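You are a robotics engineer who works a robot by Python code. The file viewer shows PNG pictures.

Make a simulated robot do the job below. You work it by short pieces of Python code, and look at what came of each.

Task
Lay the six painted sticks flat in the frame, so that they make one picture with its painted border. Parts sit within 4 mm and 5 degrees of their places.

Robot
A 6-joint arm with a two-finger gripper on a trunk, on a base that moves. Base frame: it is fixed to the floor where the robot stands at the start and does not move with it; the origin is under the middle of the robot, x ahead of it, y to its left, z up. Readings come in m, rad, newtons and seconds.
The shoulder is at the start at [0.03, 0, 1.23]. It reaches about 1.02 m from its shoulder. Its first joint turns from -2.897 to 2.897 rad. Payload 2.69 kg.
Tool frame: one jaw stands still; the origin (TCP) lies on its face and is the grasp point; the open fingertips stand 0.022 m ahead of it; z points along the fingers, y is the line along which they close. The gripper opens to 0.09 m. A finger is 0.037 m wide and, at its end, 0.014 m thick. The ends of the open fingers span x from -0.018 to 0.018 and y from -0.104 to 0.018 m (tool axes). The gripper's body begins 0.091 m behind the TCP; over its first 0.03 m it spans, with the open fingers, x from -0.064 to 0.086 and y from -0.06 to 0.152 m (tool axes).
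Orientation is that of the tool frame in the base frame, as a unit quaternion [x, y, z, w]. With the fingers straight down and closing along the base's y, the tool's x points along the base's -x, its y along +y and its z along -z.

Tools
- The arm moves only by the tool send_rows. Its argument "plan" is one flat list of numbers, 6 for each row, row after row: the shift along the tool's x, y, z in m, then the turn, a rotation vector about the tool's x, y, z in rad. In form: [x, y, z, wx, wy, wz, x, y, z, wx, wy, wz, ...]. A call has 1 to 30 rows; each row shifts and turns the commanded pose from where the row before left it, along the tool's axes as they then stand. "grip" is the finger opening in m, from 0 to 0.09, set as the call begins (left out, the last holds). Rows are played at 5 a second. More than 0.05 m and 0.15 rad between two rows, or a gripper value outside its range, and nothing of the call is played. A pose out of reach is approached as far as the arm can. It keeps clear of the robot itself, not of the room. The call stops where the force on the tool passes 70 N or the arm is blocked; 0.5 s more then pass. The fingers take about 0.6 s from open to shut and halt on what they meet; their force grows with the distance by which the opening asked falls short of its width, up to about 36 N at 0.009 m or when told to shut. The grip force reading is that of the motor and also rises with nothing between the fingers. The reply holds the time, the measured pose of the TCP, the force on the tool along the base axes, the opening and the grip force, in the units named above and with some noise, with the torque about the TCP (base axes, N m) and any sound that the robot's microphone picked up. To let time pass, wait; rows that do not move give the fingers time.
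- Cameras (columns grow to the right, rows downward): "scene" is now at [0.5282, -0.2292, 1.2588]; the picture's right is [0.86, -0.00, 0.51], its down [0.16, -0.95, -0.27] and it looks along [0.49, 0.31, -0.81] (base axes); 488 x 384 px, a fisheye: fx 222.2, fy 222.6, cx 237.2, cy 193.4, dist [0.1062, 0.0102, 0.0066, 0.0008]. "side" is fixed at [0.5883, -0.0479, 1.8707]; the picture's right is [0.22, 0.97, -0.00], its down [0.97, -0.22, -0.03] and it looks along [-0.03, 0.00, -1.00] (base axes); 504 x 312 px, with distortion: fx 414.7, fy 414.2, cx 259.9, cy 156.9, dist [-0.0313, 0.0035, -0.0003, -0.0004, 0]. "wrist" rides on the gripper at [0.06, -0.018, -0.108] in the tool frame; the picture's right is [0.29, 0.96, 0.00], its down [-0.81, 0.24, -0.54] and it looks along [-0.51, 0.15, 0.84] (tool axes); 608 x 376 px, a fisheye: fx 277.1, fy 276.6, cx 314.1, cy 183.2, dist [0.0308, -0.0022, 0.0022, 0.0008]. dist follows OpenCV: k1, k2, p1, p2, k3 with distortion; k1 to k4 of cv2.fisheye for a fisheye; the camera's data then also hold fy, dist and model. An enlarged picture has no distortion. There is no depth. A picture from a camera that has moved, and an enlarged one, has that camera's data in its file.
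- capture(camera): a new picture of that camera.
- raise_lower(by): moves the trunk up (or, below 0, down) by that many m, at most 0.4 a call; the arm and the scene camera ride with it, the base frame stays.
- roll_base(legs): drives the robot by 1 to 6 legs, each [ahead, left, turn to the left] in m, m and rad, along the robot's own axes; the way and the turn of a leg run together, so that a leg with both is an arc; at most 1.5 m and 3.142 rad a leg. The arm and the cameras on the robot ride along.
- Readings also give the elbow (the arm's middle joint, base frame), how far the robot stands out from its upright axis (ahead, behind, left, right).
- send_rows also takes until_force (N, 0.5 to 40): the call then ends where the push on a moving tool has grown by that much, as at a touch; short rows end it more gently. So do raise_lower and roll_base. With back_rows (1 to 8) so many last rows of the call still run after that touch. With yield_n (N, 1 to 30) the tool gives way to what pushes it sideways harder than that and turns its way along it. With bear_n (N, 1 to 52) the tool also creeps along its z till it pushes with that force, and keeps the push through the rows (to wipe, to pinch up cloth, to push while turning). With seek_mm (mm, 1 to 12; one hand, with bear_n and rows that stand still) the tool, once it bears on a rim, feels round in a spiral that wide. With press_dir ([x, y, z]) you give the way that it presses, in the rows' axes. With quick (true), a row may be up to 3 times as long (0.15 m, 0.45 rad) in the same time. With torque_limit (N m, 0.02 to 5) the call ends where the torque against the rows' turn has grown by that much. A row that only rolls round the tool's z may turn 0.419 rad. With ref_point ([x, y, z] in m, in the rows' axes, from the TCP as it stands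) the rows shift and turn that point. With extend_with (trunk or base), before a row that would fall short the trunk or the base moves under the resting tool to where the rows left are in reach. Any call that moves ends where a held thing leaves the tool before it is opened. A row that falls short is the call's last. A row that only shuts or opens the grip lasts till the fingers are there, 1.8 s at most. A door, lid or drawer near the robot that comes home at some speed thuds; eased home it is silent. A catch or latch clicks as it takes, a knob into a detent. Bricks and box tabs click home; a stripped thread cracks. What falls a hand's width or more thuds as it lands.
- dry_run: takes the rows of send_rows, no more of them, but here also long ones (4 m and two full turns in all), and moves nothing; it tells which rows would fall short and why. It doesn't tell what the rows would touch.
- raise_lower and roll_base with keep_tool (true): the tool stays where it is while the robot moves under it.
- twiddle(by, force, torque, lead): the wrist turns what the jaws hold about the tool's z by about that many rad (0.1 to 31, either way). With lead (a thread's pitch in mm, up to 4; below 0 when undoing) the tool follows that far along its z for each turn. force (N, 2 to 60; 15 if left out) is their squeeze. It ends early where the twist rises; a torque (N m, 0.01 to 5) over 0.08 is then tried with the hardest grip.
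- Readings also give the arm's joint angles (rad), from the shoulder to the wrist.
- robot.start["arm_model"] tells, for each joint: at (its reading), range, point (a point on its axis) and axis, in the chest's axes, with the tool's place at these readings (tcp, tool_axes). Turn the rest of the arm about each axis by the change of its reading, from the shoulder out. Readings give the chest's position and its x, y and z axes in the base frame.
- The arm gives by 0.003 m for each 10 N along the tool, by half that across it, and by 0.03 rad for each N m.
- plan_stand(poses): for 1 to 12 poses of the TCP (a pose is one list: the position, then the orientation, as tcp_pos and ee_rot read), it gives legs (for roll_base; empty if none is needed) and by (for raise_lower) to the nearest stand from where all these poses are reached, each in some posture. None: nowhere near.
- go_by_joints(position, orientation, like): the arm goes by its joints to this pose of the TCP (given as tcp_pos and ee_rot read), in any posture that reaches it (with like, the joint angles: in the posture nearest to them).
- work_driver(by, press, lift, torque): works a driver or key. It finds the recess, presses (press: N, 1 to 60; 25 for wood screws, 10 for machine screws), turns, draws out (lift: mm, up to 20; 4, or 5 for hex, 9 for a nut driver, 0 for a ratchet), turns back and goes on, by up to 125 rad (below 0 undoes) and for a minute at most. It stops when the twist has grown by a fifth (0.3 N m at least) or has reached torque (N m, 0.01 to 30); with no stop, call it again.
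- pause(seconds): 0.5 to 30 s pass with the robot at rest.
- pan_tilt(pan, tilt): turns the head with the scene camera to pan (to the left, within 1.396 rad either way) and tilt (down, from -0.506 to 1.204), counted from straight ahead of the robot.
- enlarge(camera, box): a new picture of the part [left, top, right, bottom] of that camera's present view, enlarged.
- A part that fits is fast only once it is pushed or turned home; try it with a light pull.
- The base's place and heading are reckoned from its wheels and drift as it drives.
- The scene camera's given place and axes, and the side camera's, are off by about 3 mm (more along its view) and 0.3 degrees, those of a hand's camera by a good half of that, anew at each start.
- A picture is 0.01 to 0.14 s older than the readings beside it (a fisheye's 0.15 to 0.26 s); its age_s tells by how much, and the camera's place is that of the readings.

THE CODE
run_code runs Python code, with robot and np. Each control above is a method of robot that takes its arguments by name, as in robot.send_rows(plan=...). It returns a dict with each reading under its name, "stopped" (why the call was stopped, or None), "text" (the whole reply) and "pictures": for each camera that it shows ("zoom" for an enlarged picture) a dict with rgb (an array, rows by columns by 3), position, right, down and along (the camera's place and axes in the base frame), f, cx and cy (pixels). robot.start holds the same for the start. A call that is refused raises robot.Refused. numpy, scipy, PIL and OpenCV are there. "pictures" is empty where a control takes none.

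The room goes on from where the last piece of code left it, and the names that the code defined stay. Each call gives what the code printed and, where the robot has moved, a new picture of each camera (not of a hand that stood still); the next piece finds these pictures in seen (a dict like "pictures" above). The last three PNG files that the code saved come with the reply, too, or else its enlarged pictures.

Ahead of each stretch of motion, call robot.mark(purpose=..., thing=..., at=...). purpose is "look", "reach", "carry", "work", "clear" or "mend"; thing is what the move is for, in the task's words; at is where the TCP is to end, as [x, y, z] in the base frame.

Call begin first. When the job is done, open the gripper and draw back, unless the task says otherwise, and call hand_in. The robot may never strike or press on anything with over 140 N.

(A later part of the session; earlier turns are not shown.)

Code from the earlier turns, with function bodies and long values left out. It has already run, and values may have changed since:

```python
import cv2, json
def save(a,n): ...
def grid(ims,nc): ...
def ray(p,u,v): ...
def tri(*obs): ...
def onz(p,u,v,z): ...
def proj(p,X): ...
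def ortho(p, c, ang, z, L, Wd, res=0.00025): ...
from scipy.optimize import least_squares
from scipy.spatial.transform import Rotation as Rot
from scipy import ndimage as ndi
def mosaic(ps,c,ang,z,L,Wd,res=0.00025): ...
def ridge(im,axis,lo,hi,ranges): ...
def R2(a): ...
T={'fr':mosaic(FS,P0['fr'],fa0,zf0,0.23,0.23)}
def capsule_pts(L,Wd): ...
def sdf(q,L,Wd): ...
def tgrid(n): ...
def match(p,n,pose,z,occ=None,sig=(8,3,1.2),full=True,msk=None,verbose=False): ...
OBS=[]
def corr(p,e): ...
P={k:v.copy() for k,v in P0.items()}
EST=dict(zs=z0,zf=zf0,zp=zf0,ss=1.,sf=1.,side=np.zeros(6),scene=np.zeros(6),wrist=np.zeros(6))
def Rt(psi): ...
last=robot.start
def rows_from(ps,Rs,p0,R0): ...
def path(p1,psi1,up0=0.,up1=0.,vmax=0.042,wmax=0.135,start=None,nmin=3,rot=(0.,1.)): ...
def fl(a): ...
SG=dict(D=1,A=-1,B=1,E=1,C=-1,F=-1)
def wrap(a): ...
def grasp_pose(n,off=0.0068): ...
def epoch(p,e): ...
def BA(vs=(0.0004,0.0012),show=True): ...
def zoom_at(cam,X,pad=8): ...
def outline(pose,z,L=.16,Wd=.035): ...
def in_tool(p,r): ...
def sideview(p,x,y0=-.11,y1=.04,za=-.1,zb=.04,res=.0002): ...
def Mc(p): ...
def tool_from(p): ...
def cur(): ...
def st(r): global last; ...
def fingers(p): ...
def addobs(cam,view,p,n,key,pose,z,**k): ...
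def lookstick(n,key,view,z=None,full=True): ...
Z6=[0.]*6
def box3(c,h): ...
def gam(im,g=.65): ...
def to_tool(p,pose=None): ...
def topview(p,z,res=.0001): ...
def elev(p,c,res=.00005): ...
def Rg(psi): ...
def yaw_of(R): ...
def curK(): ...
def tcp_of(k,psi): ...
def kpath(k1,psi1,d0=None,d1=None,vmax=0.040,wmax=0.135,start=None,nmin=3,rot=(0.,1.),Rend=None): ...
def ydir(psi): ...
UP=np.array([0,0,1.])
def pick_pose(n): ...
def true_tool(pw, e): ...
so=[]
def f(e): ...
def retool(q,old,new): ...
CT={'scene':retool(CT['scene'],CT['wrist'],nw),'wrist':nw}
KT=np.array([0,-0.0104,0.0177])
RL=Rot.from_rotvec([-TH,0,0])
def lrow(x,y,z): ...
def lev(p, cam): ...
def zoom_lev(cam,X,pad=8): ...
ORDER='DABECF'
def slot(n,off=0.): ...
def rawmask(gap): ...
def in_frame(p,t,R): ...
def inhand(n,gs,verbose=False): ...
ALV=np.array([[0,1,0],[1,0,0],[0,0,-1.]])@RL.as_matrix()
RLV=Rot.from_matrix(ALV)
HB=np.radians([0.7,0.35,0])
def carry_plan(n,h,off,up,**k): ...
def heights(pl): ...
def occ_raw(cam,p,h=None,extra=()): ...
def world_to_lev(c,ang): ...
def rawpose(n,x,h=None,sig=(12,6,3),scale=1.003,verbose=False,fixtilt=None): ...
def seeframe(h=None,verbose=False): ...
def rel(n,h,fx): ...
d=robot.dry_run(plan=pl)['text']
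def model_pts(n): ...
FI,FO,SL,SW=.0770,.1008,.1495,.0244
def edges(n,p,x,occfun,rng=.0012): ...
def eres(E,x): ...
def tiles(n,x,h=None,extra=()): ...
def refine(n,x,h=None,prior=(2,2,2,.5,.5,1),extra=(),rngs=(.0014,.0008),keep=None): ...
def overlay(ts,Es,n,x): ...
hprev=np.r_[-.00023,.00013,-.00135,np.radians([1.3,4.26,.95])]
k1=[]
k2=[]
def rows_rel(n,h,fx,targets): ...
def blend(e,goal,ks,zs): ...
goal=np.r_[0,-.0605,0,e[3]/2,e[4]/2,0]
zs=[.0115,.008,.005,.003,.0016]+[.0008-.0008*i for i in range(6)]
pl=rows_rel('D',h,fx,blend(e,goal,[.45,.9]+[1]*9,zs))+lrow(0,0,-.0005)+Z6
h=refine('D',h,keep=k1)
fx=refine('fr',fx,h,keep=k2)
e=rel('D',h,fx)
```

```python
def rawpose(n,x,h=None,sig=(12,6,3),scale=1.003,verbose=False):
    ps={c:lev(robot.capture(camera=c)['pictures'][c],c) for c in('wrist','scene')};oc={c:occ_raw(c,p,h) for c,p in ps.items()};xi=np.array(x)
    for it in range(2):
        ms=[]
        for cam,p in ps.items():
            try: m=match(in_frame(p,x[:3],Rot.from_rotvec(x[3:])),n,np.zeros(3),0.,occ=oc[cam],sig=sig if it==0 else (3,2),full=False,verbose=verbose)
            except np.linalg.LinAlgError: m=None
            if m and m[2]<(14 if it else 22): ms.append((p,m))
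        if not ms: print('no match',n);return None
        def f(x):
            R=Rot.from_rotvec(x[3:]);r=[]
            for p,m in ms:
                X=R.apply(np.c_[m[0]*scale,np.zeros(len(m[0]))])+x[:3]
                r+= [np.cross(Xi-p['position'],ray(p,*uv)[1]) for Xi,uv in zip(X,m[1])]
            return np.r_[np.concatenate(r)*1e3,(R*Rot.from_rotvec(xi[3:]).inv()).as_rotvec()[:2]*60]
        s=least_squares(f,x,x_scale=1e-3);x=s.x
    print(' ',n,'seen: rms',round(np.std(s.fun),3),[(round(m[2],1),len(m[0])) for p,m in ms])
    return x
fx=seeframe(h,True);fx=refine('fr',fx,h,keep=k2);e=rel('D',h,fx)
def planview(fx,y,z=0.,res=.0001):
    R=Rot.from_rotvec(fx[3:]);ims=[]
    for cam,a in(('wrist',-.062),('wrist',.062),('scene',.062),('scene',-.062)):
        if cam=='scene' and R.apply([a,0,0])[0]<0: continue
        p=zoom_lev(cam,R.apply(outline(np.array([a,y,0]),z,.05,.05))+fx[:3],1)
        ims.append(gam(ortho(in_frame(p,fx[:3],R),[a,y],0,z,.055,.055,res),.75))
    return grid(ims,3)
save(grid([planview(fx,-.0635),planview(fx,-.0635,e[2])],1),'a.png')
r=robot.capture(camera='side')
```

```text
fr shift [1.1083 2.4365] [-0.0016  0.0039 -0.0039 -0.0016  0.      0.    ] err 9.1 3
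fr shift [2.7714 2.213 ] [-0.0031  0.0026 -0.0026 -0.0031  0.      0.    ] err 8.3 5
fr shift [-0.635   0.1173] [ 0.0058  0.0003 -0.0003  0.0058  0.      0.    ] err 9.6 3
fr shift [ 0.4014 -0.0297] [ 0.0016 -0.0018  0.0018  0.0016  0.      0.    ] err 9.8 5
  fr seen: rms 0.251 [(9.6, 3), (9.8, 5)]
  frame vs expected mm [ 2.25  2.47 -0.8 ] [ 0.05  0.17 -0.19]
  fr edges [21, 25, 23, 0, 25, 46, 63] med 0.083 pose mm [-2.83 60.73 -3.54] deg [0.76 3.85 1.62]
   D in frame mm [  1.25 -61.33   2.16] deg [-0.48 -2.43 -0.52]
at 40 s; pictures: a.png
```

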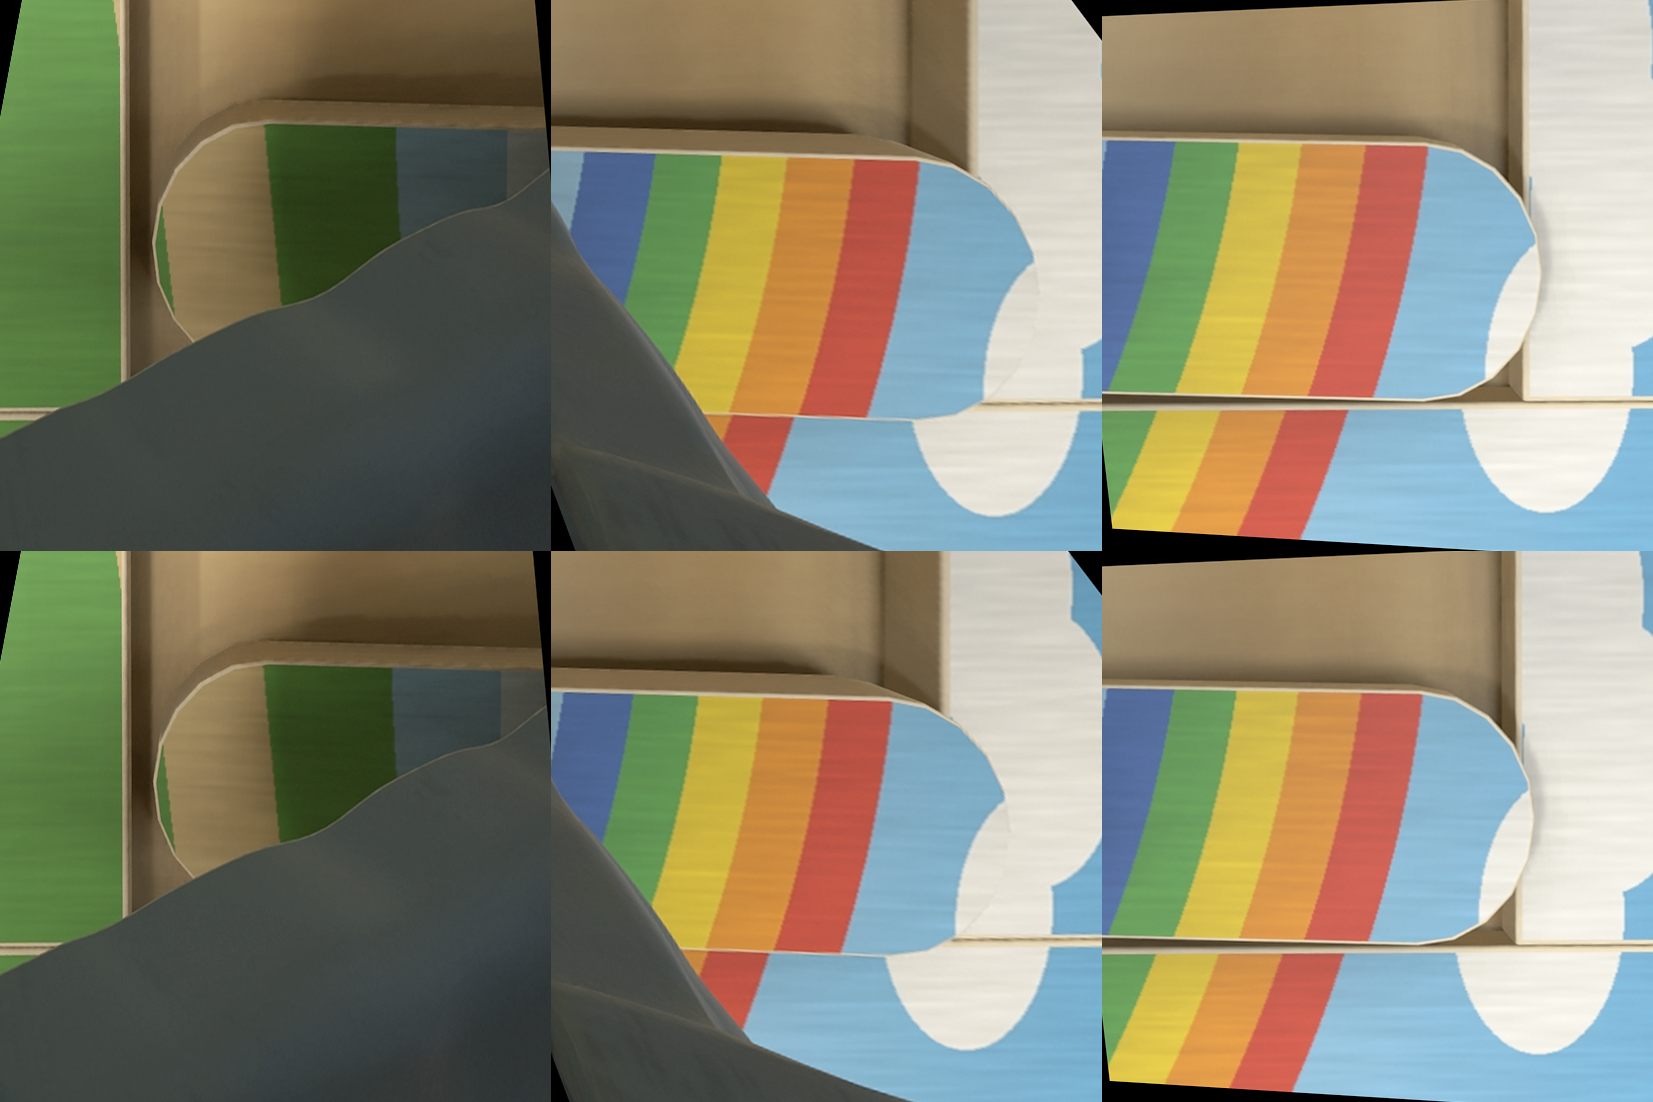

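View /workdir/runs/start0/a.png

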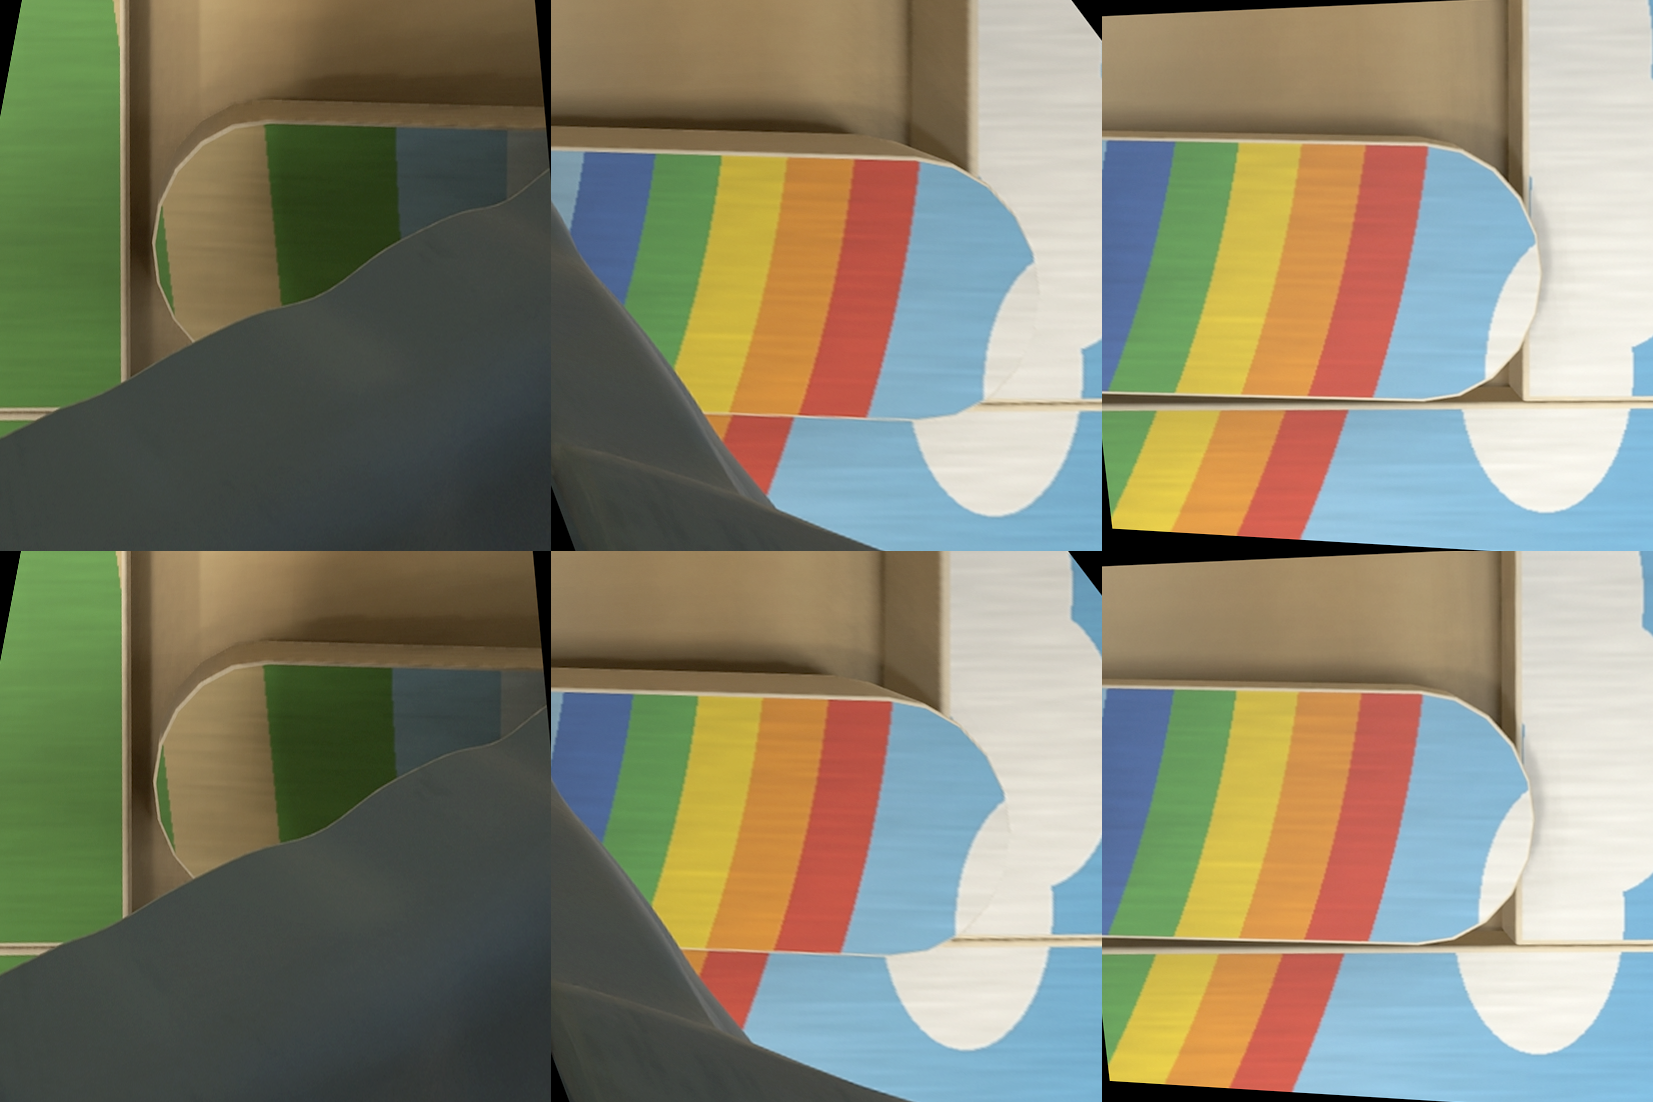

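```python
a=e[3:];b=np.r_[e[3],e[4]/2,e[5]+np.radians(.8)]
pl=rows_rel('D',h,fx,[np.r_[.0003,-.0613,.0022,(a+b)/2],np.r_[-.0001,-.0613,.0018,b],np.r_[-.0001,-.0618,.0008,b],np.r_[-.0001,-.0629,.0002,b],np.r_[-.0001,-.0635,.0001,b]])+Z6*2
r=st(robot.send_rows(plan=pl,until_force=4))
h=refine('D',h+[0,0,0,0,.02,0],keep=k1);fx=seeframe(h);fx=refine('fr',fx,h,keep=k2);e=rel('D',h,fx)
save(planview(fx,-.0635),'a.png')
```

```text
t 42.0 pos [0.7328, 0.0811, 0.8955] [-101.6    -7.18  -28.65] cam [0.7317 0.0813 0.8948] [-101.52   -7.31  -28.84] F [1.3, 0.3, 0.4] T [0.01, -0.01, 0.03] gap 0.0068 3.7 stop None
    ['mean force: [-0.01, -0.19, 0.85]']
  D edges [16, 28, 40] med 0.067 pose mm [ 0.31 -0.33 -2.83] deg [1.08 1.9  1.27]
  fr seen: rms 0.223 [(9.3, 3), (9.8, 5)]
  frame vs expected mm [ 2.9   2.41 -1.92] [ 0.05  0.11 -0.09]
  fr edges [24, 30, 23, 0, 28, 51, 62] med 0.101 pose mm [-1.27 62.42 -2.13] deg [0.49 2.29 0.66]
   D in frame mm [  0.88 -62.77  -0.1 ] deg [ 0.59 -0.4   0.62]
at 42 s; pictures: scene, wrist, side, a.png
```

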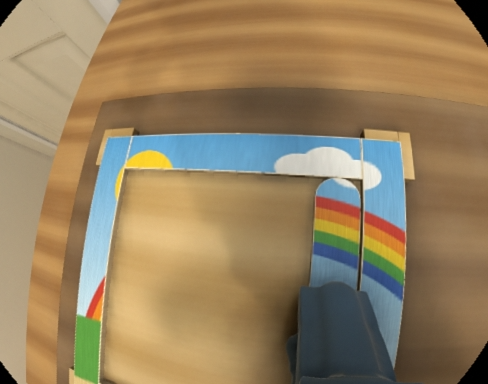

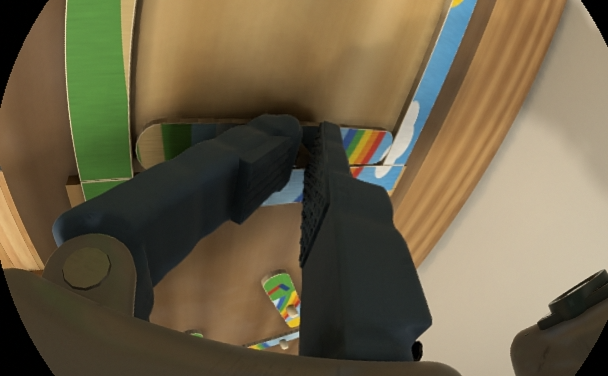

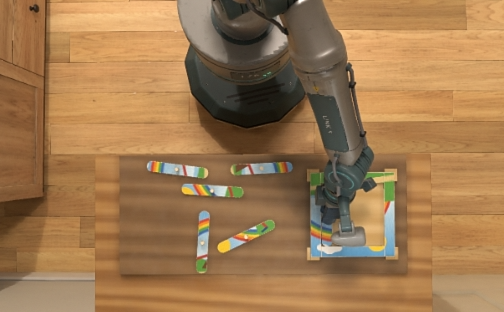

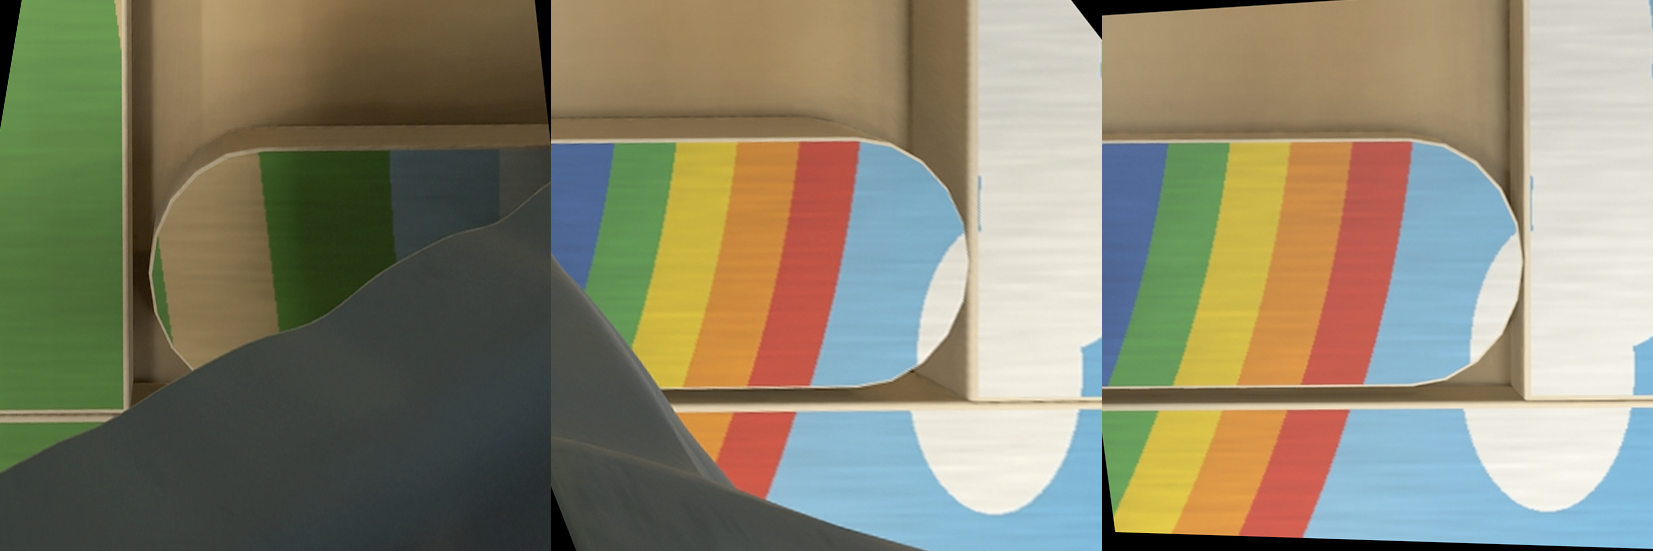

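```python
NAME=dict(zip(ORDER,['first painted stick (cloud side)','second painted stick','third painted stick','fourth painted stick','fifth painted stick','sixth painted stick (sun side)']))
CAL=[('fr',fx.copy(),[E.copy() for E in k2[1]]),('D',h.copy(),[E.copy() for E in k1[1]])]
def release(n):
    robot.mark(purpose='clear',thing=NAME[n],at=fl(cur()[0]+UP*.02))
    return st(robot.send_rows(plan=Z6+lrow(0,.0003,-.0005)+lrow(0,.0005,-.004)+lrow(0,0,-.008)+lrow(0,0,-.008),grip=0.0108))
def reach(n,psi=None,**k):
    c,ps=pick_pose(n);ps=ps if psi is None else psi
    robot.mark(purpose='reach',thing=NAME[n],at=tcp_of(c,ps))
    pl=kpath(c+UP*.021+ydir(ps)*.001,ps,d0=UP*.05,d1=UP*.05,**k)+Z6*2
    d=robot.dry_run(plan=pl)['text'];print(len(pl)//6,d)
    assert 'every row' in d
    r=st(robot.send_rows(plan=pl));print(r['joint angles'])
def a0R(n): return Rot.from_euler('z',0 if SG[n]>0 else np.pi)
def flip(n,x): return np.r_[x[:3],(Rot.from_rotvec(x[3:])*a0R(n)).as_rotvec()]
def refine(n,x,h=None,prior=(2,2,2,.5,.5,1),extra=(),rngs=(.0014,.0008),keep=None,raw=False):
    if n!='fr' and not raw: x=flip(n,x)
    ts=tiles(n,x,h,extra);x0=np.array(x,float);w=np.r_[np.array(prior[:3])*1e-3,np.radians(prior[3:])];d=np.zeros(6)
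    def ap(d): return np.r_[x0[:3]+d[:3],(Rot.from_rotvec(d[3:])*Rot.from_rotvec(x0[3:])).as_rotvec()]
    for rng in rngs:
        Es=[edges(n,p,ap(d),of,rng) for p,of in ts];E=np.concatenate(Es)
        d=least_squares(lambda d:np.r_[eres(E,ap(d))/.1,2*d/w],d,x_scale=1e-3,loss='soft_l1').x
    x=ap(d);r=eres(E,x)
    if keep is not None: keep[:]=[ts,Es,n,x]
    if n!='fr' and not raw: x=flip(n,x)
    print(' ',n,'edges',[len(e) for e in Es],'med',np.round(np.median(abs(r)),3),'pose mm',np.round(x[:3]*1e3,2),'deg',np.round(Rot.from_rotvec(x[3:]).as_euler('zxy',degrees=True)[[1,2,0]],2))
    return x
def locate(n):
    x0=flip(n,world_to_lev(np.r_[P[n][:2],EST['zs']],P[n][2]));print('  expected',x0[:3]*1e3,np.degrees(x0[3:]))
    h=inhand(n,[x0,x0+[.002,0,0,0,0,0],x0-[.002,0,0,0,0,0],x0+[0,.002,0,0,0,0],x0-[0,.002,0,0,0,0]])
    return refine(n,h,keep=k1)
release('D');reach('A');h=locate('A');CAL.append(('A',k1[3].copy(),k1[1]))
z=robot.enlarge(camera='side',box=[282,168,424,258])['pictures']['zoom']
save(grid(overlay(*k1)+[z['rgb']],4),'a.png')
```

```text
t 43.4 pos [0.7321, 0.0815, 0.9146] [-101.57   -7.33  -28.64] cam [0.7324 0.0824 0.9155] [-101.45   -7.28  -28.7 ] F [-0.3, -0.4, 0.0] T [0.02, 0.04, -0.02] gap 0.0111 0.1 stop None
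17 every row is in reach
t 47.5 pos [0.5429, -0.2462, 0.9073] [-22.61  25.11 -10.01] cam [ 0.5427 -0.2481  0.9088] [-22.69  25.22 -10.15] F [-0.1, -0.5, -0.3] T [-0.03, -0.02, -0.04] gap 0.0111 0.1 stop None
    ['mean force: [0.14, 0.0, 0.16]']
[0.817, 0.328, 0.0, 1.97, 0.469, 1.11, -0.731]
  expected [  0.051    0.7832 -20.9008] [0.0461 0.065  0.156 ]
A in hand: along, across, up mm [  2.04  -0.21 -21.91] roll,pitch,yaw deg [1.56 0.26 0.18] rms 0.183 [3.8, 1.6]
  A edges [13, 27, 20] med 0.061 pose mm [  2.1    0.58 -19.62] deg [ 3.16  0.37 -0.1 ]
at 48 s; pictures: scene, wrist, side
```

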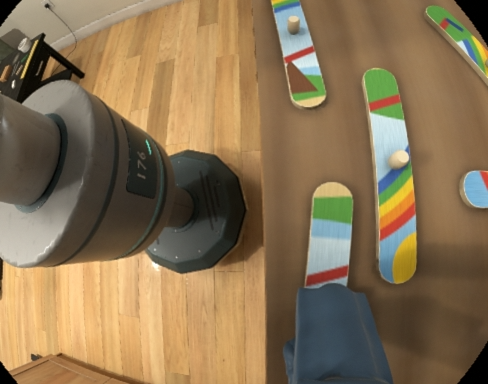

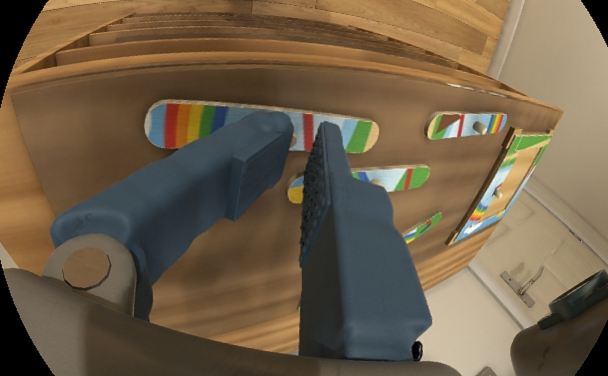

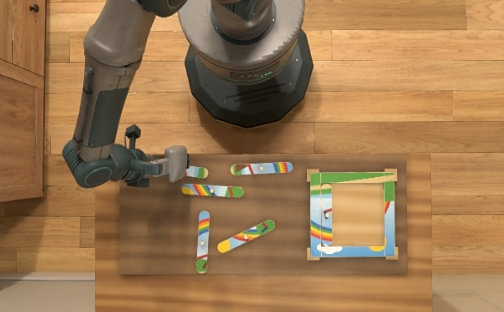

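```python
MO=[];X0={};EO=[]
dx=h[:3]-flip('A',world_to_lev(np.r_[P['A'][:2],EST['zs']],P['A'][2]))[:3];dx[2]=0
for n in 'ACBF':
    x=world_to_lev(np.r_[P[n][:2],EST['zs']],P[n][2]);x[:3]+=dx;X0[n]=x;R=Rot.from_rotvec(x[3:])
    for cam in('wrist','scene'):
        p=zoom_lev(cam,R.apply(outline(np.zeros(3),0))+x[:3])
        m=match(in_frame(p,x[:3],R),n,np.zeros(3),0.,occ=fingers(p) if cam=='wrist' else None,sig=(8,4,2,1.2),full=False,msk=(lambda q:q[...,0]<-.02) if (cam,n)==('scene','A') else None,verbose=True)
        if m and m[2]<5: MO.append((n,cam,p,m))
names='ACBF'
def spose(v,n):
    i=names.index(n);Rp=Rot.from_rotvec([v[7],v[8],0]);a=v[9+3*i:][:3]
    return np.r_[Rp.apply([a[0],a[1],0])+[0,0,v[6]],(Rp*Rot.from_euler('z',a[2])).as_rotvec()]
SP=lev({}, 'scene')['position']
def fixE(E,v):
    E=E.copy();m=np.linalg.norm(E[:,:3]-SP,axis=1)<.01;E[m,:3]+=v[:3];E[m,3:6]=Rot.from_rotvec(v[3:6]).apply(E[m,3:6]) if m.any() else E[m,3:6];return E
EF=np.concatenate(CAL[0][2])
def f(v):
    r=[]
    for n,cam,p,m in MO:
        x=spose(v,n);X=Rot.from_rotvec(x[3:]).apply(np.c_[m[0]*1.001,np.zeros(len(m[0]))])+x[:3]
        E=fixE(np.array([np.r_[ray(p,*uv)] for uv in m[1]]),v);r.append(np.cross(X-E[:,:3],E[:,3:6]).ravel()*1e4)
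    for n,E in EO: r.append((eres(fixE(E,v),spose(v,n))-1e3*(v[29]+v[30]*abs(E[:,8])))/.15)
    inn=abs(EF[:,6:8]).max(1)<.09;xn=abs(EF[:,8])
    r.append((eres(fixE(EF,v),v[21:27])-1e3*np.where(inn,v[27],v[28]))/.15)
    return np.r_[np.concatenate(r),v[27:31]*1e3]
v=np.r_[np.zeros(6),-.021,0,0,np.concatenate([[X0[n][0],X0[n][1],Rot.from_rotvec(X0[n][3:]).as_euler('zxy')[0]] for n in names]),CAL[0][1],0,0,0,0]
s=least_squares(f,v,x_scale=1e-3,loss='soft_l1');v=s.x;print(v[:9]*1e3,v[27:]*1e3,np.std(s.fun))
Rv=Rot.from_rotvec(v[3:6])
for n in 'ACB':
    x=spose(v,n)
    for p,of in tiles(n,x):
        xs=x
        if np.linalg.norm(p['position']-SP)<.01: xs=np.r_[Rv.inv().apply(x[:3]-SP-v[:3])+SP,(Rv.inv()*Rot.from_rotvec(x[3:])).as_rotvec()]
        E=edges(n,p,xs,of,.0008)
        if len(E):EO.append((n,E))
s=least_squares(f,v,x_scale=1e-3,loss='soft_l1');v=s.x;sd=np.sqrt(np.diag(np.linalg.pinv(s.jac.T@s.jac)))
print(v[:9]*1e3,v[27:]*1e3,np.std(s.fun),np.median(abs(s.fun)),'sd',sd[:9]*1e3);print(flip('A',spose(v,'A'))*1e3,(v[21:27]-CAL[0][1])*1e3)
save(grid(overlay(*k1)+[z['rgb']],4),'a.png')
```

```text
A shift [0.5868 0.5689] [-0.0077  0.0023 -0.0023 -0.0077  0.      0.    ] err 3.8 6
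A shift [-0.6404  0.0405] [-0.0139  0.0033 -0.0033 -0.0139  0.      0.    ] err 1.7 4
C shift [1.1459 0.4365] [-0.0057  0.0036 -0.0036 -0.0057  0.      0.    ] err 1.5 4
C shift [ 0.7568 -0.3886] [-0.0129  0.0029 -0.0029 -0.0129  0.      0.    ] err 4.6 8
B shift [-1.9235 -1.0022] [-0.0028  0.0028 -0.0028 -0.0028  0.      0.    ] err 4.7 8
B shift [-2.1722 -0.577 ] [-0.0094  0.0018 -0.0018 -0.0094  0.      0.    ] err 4.6 7
F shift [ 1.4478 -0.5364] [-0.0057  0.0057 -0.0057 -0.0057  0.      0.    ] err 2.9 4
F shift [ 1.0821 -2.6003] [-0.013   0.0064 -0.0064 -0.013   0.      0.    ] err 4.0 7
[  0.1031  -0.0341   1.0176  -2.467    0.6406  -1.2398 -22.0488  -0.867   -0.4621] [-0.6467  0.7327  0.      0.    ] 0.6583589140715744
[  0.0592  -0.2321   1.0104  -1.944    0.3968  -0.6516 -22.0051   0.1056  -0.5071] [-0.6443  0.7298 -0.0411  0.1794] 0.8215083296637234 0.26645020972701977 sd [0.1097 0.1    0.053  0.5166 0.4814 0.2947 0.1088 0.7023 0.3845]
[  2.11    -0.5156 -22.0041   0.1053  -0.5071   0.993 ] [ 0.0123 -0.5654 -0.0334  2.9316  4.6126  3.926 ]
at 48 s; pictures: none, as the robot has not moved
```

```python
w3=[o['p'] for o in OBS if o['cam']=='wrist' and o['view']==3][0]
s3=to_tool(so[0][0],tool_from(w3));sn=to_tool(robot.capture(camera='scene')['pictures']['scene'])
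print(s3['position'],sn['position'],(Mc(sn)*Mc(s3).inv()).as_rotvec()*1e3,last['head pan, tilt'])
r=f(v);i=0
for n,cam,p,m in MO:
    k=len(m[0])*3;print(n,cam,np.round(np.std(r[i:i+k])*.1,3));i+=k
for n,E in EO: print(n,np.round(E[0,:3],3),len(E),np.round(np.median(abs(r[i:i+len(E)]))*.15,3));i+=len(E)
for E in CAL[0][2]:
    if len(E):
        rr=r[i:i+len(E)]*.15;i+=len(E)
        print([(tuple(nn),'in' if io else 'out',round(float(np.median(rr[m])),2)) for nn in([1,0],[-1,0],[0,1],[0,-1]) for io in(1,0) for m in [(E[:,8:]@nn>.9)&((abs(E[:,6:8]).max(1)<.09)==io)] if m.sum()>2])
```

```text
[ 0.024   0.0864 -0.0708] [ 0.0233  0.0878 -0.0711] [-0.8128  0.9118 -1.29  ] [0.251, 0.302]
A wrist 0.04
A scene 0.037
C wrist 0.045
C scene 0.065
B wrist 0.017
B scene 0.018
F wrist 0.027
F scene 0.022
A [-0.064  0.06   0.11 ] 14 0.025
A [-0.064  0.06   0.11 ] 29 0.031
A [0.043 0.028 0.117] 19 0.009
C [-0.064  0.06   0.11 ] 28 0.093
C [-0.064  0.06   0.11 ] 16 0.089
C [0.043 0.028 0.117] 35 0.03
C [0.043 0.028 0.117] 47 0.028
B [-0.064  0.06   0.11 ] 25 0.067
B [-0.064  0.06   0.11 ] 30 0.039
B [0.043 0.028 0.117] 24 0.006
B [0.043 0.028 0.117] 14 0.035
[((1, 0), 'in', 0.06), ((-1, 0), 'out', 0.05)]
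[((1, 0), 'out', -0.02), ((-1, 0), 'in', -0.07), ((0, 1), 'in', 0.44)]
[((1, 0), 'out', -0.03), ((-1, 0), 'in', -0.06)]
[((0, 1), 'out', -0.03), ((0, -1), 'in', 0.02)]
[((1, 0), 'out', -0.02), ((-1, 0), 'in', 0.09), ((0, 1), 'in', 0.03), ((0, -1), 'out', 0.06)]
[((1, 0), 'out', 0.01), ((-1, 0), 'in', -0.02), ((0, 1), 'out', -0.02), ((0, -1), 'in', -0.03)]
at 48 s; pictures: none, as the robot has not moved
```

View /workdir/runs/start0/a.png

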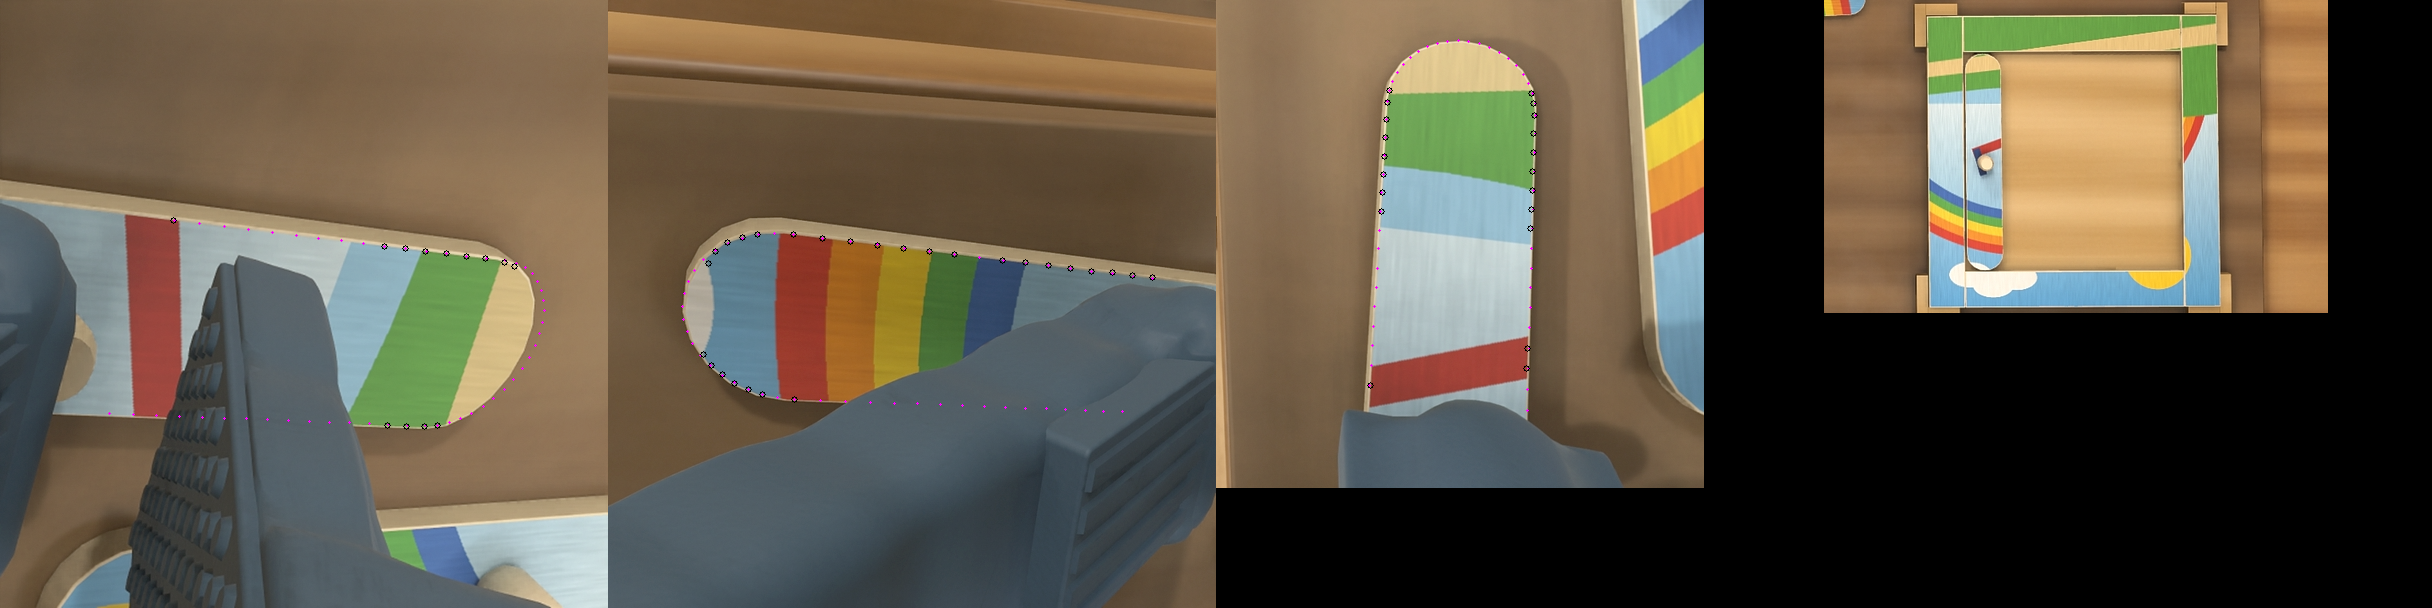

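```python
for nm,x,Es in CAL[:2]:
    Es=[fixE(E,v) for E in Es if len(E)];E=np.concatenate(Es)
    for free in(0,1):
        def sh(E,d):
            E=E.copy();E[np.linalg.norm(E[:,:3]-SP,axis=1)<.01,0]+=d*free;return E
        s2=least_squares(lambda y:np.r_[eres(sh(E,y[6]),y[:6])/.1,y[6]*100],np.r_[x,0],x_scale=1e-3,loss='soft_l1');print(nm,free,s2.x*1e3,np.median(abs(s2.fun))*.1,s2.cost)
for n,cam,p,m in MO: print(n,cam,p['f'],p['cx'],p['cy'],p['rgb'].shape)
for p,of in k2[0]: print(p['f'],p['cx'],p['cy'],p['age_s'])
```

```text
fr 0 [-0.9018 61.4141 -1.2907 13.4145 50.2487 16.4908  0.    ] 0.2079075621206905 439.58150108759827
fr 1 [-1.7211 61.5669 -1.2673 12.0227 45.2048 15.3328 -0.8204] 0.05209367326525216 96.13060140219389
D 0 [ 1.1586 -1.6051 -5.3315 -5.4119 10.1605 31.9175  0.    ] 0.19075099300269566 183.0708098068119
D 1 [ -0.1858  -1.7069  -5.281  -15.3163   4.0993  35.0371  -1.3178] 0.1313222170190257 157.42288073234434
A wrist 518.5 434.9 436.7 (608, 608, 3)
A scene 384.4 69.0 55.0 (488, 488, 3)
C wrist 893.9 144.0 294.1 (608, 608, 3)
C scene 332.0 -36.4 283.9 (488, 488, 3)
B wrist 1069.7 -394.3 569.2 (608, 608, 3)
B scene 626.3 29.6 696.7 (488, 488, 3)
F wrist 1163.6 -71.0 9.6 (608, 608, 3)
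F scene 246.2 -40.2 527.8 (488, 488, 3)
378.6 604.9 469.9 0.228
826.5 121.5 524.5 0.228
702.1 -61.4 783.7 0.228
385.2 73.4 -99.8 0.196
525.0 566.5 -170.0 0.196
448.1 37.1 168.9 0.196
538.8 491.2 189.7 0.196
at 48 s; pictures: none, as the robot has not moved
```

```python
def move_scene(t,rv=np.zeros(3)):
    c=dict(CT['scene']);c['position']=c['position']+ALV.T@t;R=Rot.from_rotvec(ALV.T@rv)
    for k in('right','down','along'):c[k]=R.apply(c[k])
    CT['scene']=c
move_scene(v[:3],v[3:6]);CT0=dict(CT);SL,SW=.1498,.0243
IE={}
for n in T:
    L=np.log(cv2.GaussianBlur(T[n].astype(np.float32),(0,0),1.)+10);Li=cv2.GaussianBlur(T[n].astype(np.float32),(0,0),1.5);gy,gx=np.gradient(Li,axis=(0,1));gy=-gy
    Jxx,Jyy,Jxy=[cv2.GaussianBlur(a.sum(-1),(0,0),2) for a in(gx*gx,gy*gy,gx*gy)];mag=np.sqrt((gx*gx+gy*gy).sum(-1));ang=.5*np.arctan2(2*Jxy,Jxx-Jyy);coh=np.hypot(Jxx-Jyy,2*Jxy)/(Jxx+Jyy+1e-6)
    q=tgrid(n);mm=abs(q).max(-1)
    ok=((mm>.079)&(mm<.099)&(abs(abs(q[...,1])-.0765)>.002)) if n=='fr' else (sdf(q,SL,SW)<-.0018)&(abs(q[...,0])>.014)
    ok&=(mag>8)&(coh>.95);ys,xs=np.nonzero(ok);o=np.argsort(-mag[ys,xs]);used=np.zeros(ok.shape,np.uint8);out=[];th,tw=ok.shape
    for y,x in zip(ys[o],xs[o]):
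        if used[y,x]:continue
        nn=np.array([np.cos(ang[y,x]),np.sin(ang[y,x])]);t=np.arange(-6,6.01,.25)
        pr=np.stack([ndi.map_coordinates(Li[...,c],[y-t*nn[1],x+t*nn[0]],order=1) for c in range(3)],-1);c0,c1=pr[:4].mean(0),pr[-4:].mean(0);w=c1-c0
        if np.linalg.norm(w)<40:continue
        sgn=(pr-c0)@w/(w@w);t0=np.interp(.5,np.maximum.accumulate(sgn),t)
        if abs(t0)>1.2:continue
        cv2.circle(used,(int(x),int(y)),20 if n=='fr' else 11,1,-1);out.append([*((q[y,x]+nn*t0*.00025)*(1.002 if n=='fr' else 1.001)),*nn,*c0,*c1])
    IE[n]=np.array(out)
print({n:len(a) for n,a in IE.items()})
_edges=edges if not hasattr(edges,'base') else edges.base
def edges(n,p,x,occfun,rng=.0012):
    E=_edges(n,p,x,occfun,rng)
    th,tw=T[n].shape[:2];ins=E[:,6:8]-E[:,8:]*.0015;tc=T[n][np.round((th-1)/2-ins[:,1]/.00025).astype(int),np.round((tw-1)/2+ins[:,0]/.00025).astype(int)].astype(float)
    E=E[~((tc[:,0]>tc[:,1])&(tc[:,2]>85)&(tc[:,1]>130))]
    I=IE[n];pts,ns=I[:,:2],I[:,2:4];R=Rot.from_rotvec(x[3:]);q=in_frame(p,x[:3],R);t=np.arange(-rng-.0006,rng+.0006,.00005);H,Wd=p['rgb'].shape[:2]
    Q=pts[:,None]+t[None,:,None]*ns[:,None];uv=proj(q,np.concatenate([Q,np.zeros(Q.shape[:2]+(1,))],-1)).astype(np.float32)
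    pr=cv2.remap(p['rgb'].astype(np.float32),uv[...,0],uv[...,1],cv2.INTER_LINEAR)
    ok=(uv[...,0]>2).all(1)&(uv[...,0]<Wd-3).all(1)&(uv[...,1]>2).all(1)&(uv[...,1]<H-3).all(1)&~occfun(R.apply(np.c_[pts,np.zeros(len(pts))])+x[:3]);out=[]
    for i in np.nonzero(ok)[0]:
        c0,c1=pr[i,:6].mean(0),pr[i,-6:].mean(0);a=np.log(c1+10)-np.log(c0+10);b=np.log(I[i,7:]+10)-np.log(I[i,4:7]+10)
        if a@b<.85*np.linalg.norm(a)*np.linalg.norm(b) or a@b<.4*b@b:continue
        w=c1-c0;sg=ndi.gaussian_filter1d((pr[i]-c0)@w/(w@w),1.5);t0=np.interp(.5,np.maximum.accumulate(sg),t)
        X=R.apply([*(pts[i]+t0*ns[i]),0])+x[:3];out.append([*p['position'],*(X-p['position']),*pts[i],*ns[i]])
    return np.r_[E,np.array(out).reshape(-1,10)]
edges.base=_edges
h=locate('A');save(grid(overlay(*k1),3),'a2.png')
```

```text
{'fr': 95, 'A': 71, 'B': 73, 'C': 64, 'D': 61, 'E': 70, 'F': 54}
  expected [  0.051    0.7832 -20.9008] [0.0461 0.065  0.156 ]
A in hand: along, across, up mm [  2.11  -0.5  -22.13] roll,pitch,yaw deg [0.41 0.08 0.04] rms 0.021 [3.7, 1.6]
  A edges [33, 58, 45] med 0.025 pose mm [  2.12  -0.53 -22.02] deg [-0.06  0.01  0.03]
at 48 s; pictures: a2.png
```

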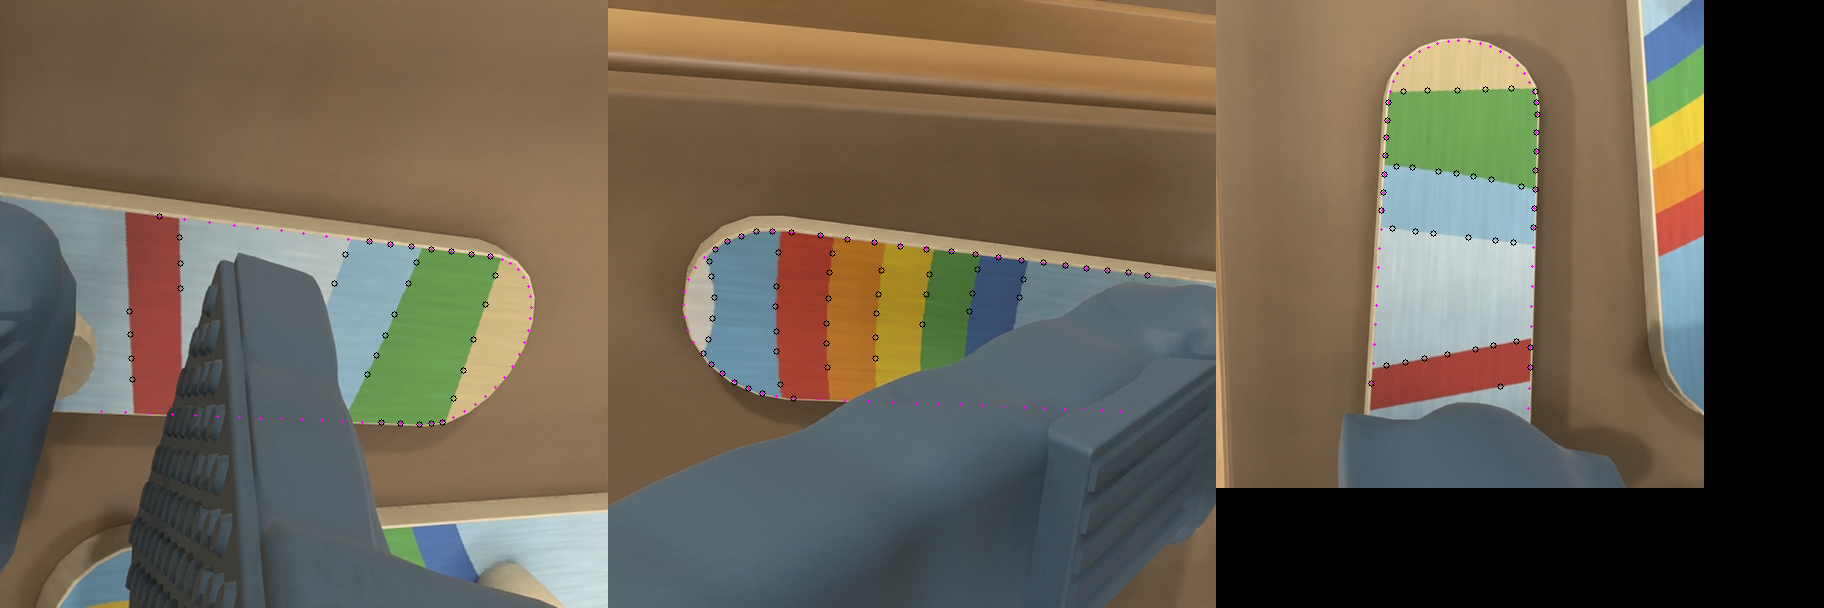

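```python
HB=np.zeros(3)
def grasp(n,h):
    dx,dy,H=h[1],h[0]+.0011,-h[2]-.0055
    pl=lrow(dx*.5,dy*.55,H*.17)+lrow(dx*.4,dy*.4,H*.27)+lrow(dx*.1,dy*.05,H*.27)+lrow(0,0,H*.19)+lrow(0,0,H*.1)+lrow(0,0,.0008)*10+lrow(0,0,-.0001)+Z6
    r=st(robot.send_rows(plan=pl,until_force=2.5,back_rows=2))
    h=inhand(n,[(-.001,0,-.002),(0,0,-.004),(0,0,-.009),(0,0,-.014)]);h=refine(n,h)
    assert h[2]>-0.0033 and 'touch' in r['text'],'too high'
    r=st(robot.send_rows(plan=lrow(0,0,.0007)+lrow(0,0,.0005)+Z6*2,grip=0.0062))
    assert r['finger_force']>2.5,'no grip'
    robot.mark(purpose='carry',thing=NAME[n],at=tcp_of(*slot(n)))
    r=st(robot.send_rows(plan=lrow(0,0,-.001)+lrow(0,0,-.0025)+lrow(0,0,-.0045)+lrow(0,0,-.007)+lrow(0,0,-.005)+Z6*2))
    h=inhand(n,[(-.0003,h[1],-.002,0,.07,h[5]),(-.0003,h[1],-.002,0,.04,h[5]),(-.0003,h[1],-.002,0,.1,h[5]),(0,0,-.02)])
    return refine(n,h,keep=k1,prior=(2,2,2,1,1,1))
h=grasp('A',h);save(grid(overlay(*k1),3),'a.png')
```

```text
t 50.8 pos [0.5442, -0.2446, 0.8869] [-22.57  24.98  -9.96] cam [ 0.5437 -0.2447  0.8885] [-22.73  25.27 -10.12] F [-0.8, -0.5, 1.6] T [-0.08, 0.0, 0.01] gap 0.0111 0.0 stop None
    ['a touch in row 12; it went on from row 16']
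A in hand: along, across, up mm [-1.   -0.11 -1.86] roll,pitch,yaw deg [ 0.41 -0.02  0.1 ] rms 0.041 [2.8, 2.0]
  A edges [30, 31, 39] med 0.035 pose mm [-0.99 -0.16 -1.81] deg [-0.02 -0.19  0.12]
t 52.0 pos [0.5444, -0.2443, 0.8866] [-22.59  25.14  -9.89] cam [ 0.5439 -0.2443  0.8882] [-22.76  25.35 -10.09] F [-0.1, 1.1, -0.6] T [0.01, 0.01, 0.02] gap 0.0077 5.9 stop None
    ['mean force: [0.03, 0.05, 0.06]']
t 53.5 pos [0.5451, -0.2435, 0.9085] [-22.57  25.03  -9.86] cam [ 0.5449 -0.2447  0.9094] [-22.64  25.17 -10.08] F [0.1, 0.6, -0.1] T [0.03, 0.02, 0.02] gap 0.0073 4.5 stop None
    ['mean force: [-0.13, -0.1, 0.08]']
A in hand: along, across, up mm [-0.57 -0.11 -1.27] roll,pitch,yaw deg [0.53 4.33 0.11] rms 0.041 [3.1, 2.1]
  A edges [29, 32, 40] med 0.035 pose mm [-0.57 -0.16 -1.27] deg [-0.1   4.16  0.14]
at 54 s; pictures: scene, wrist, side, a.png
```

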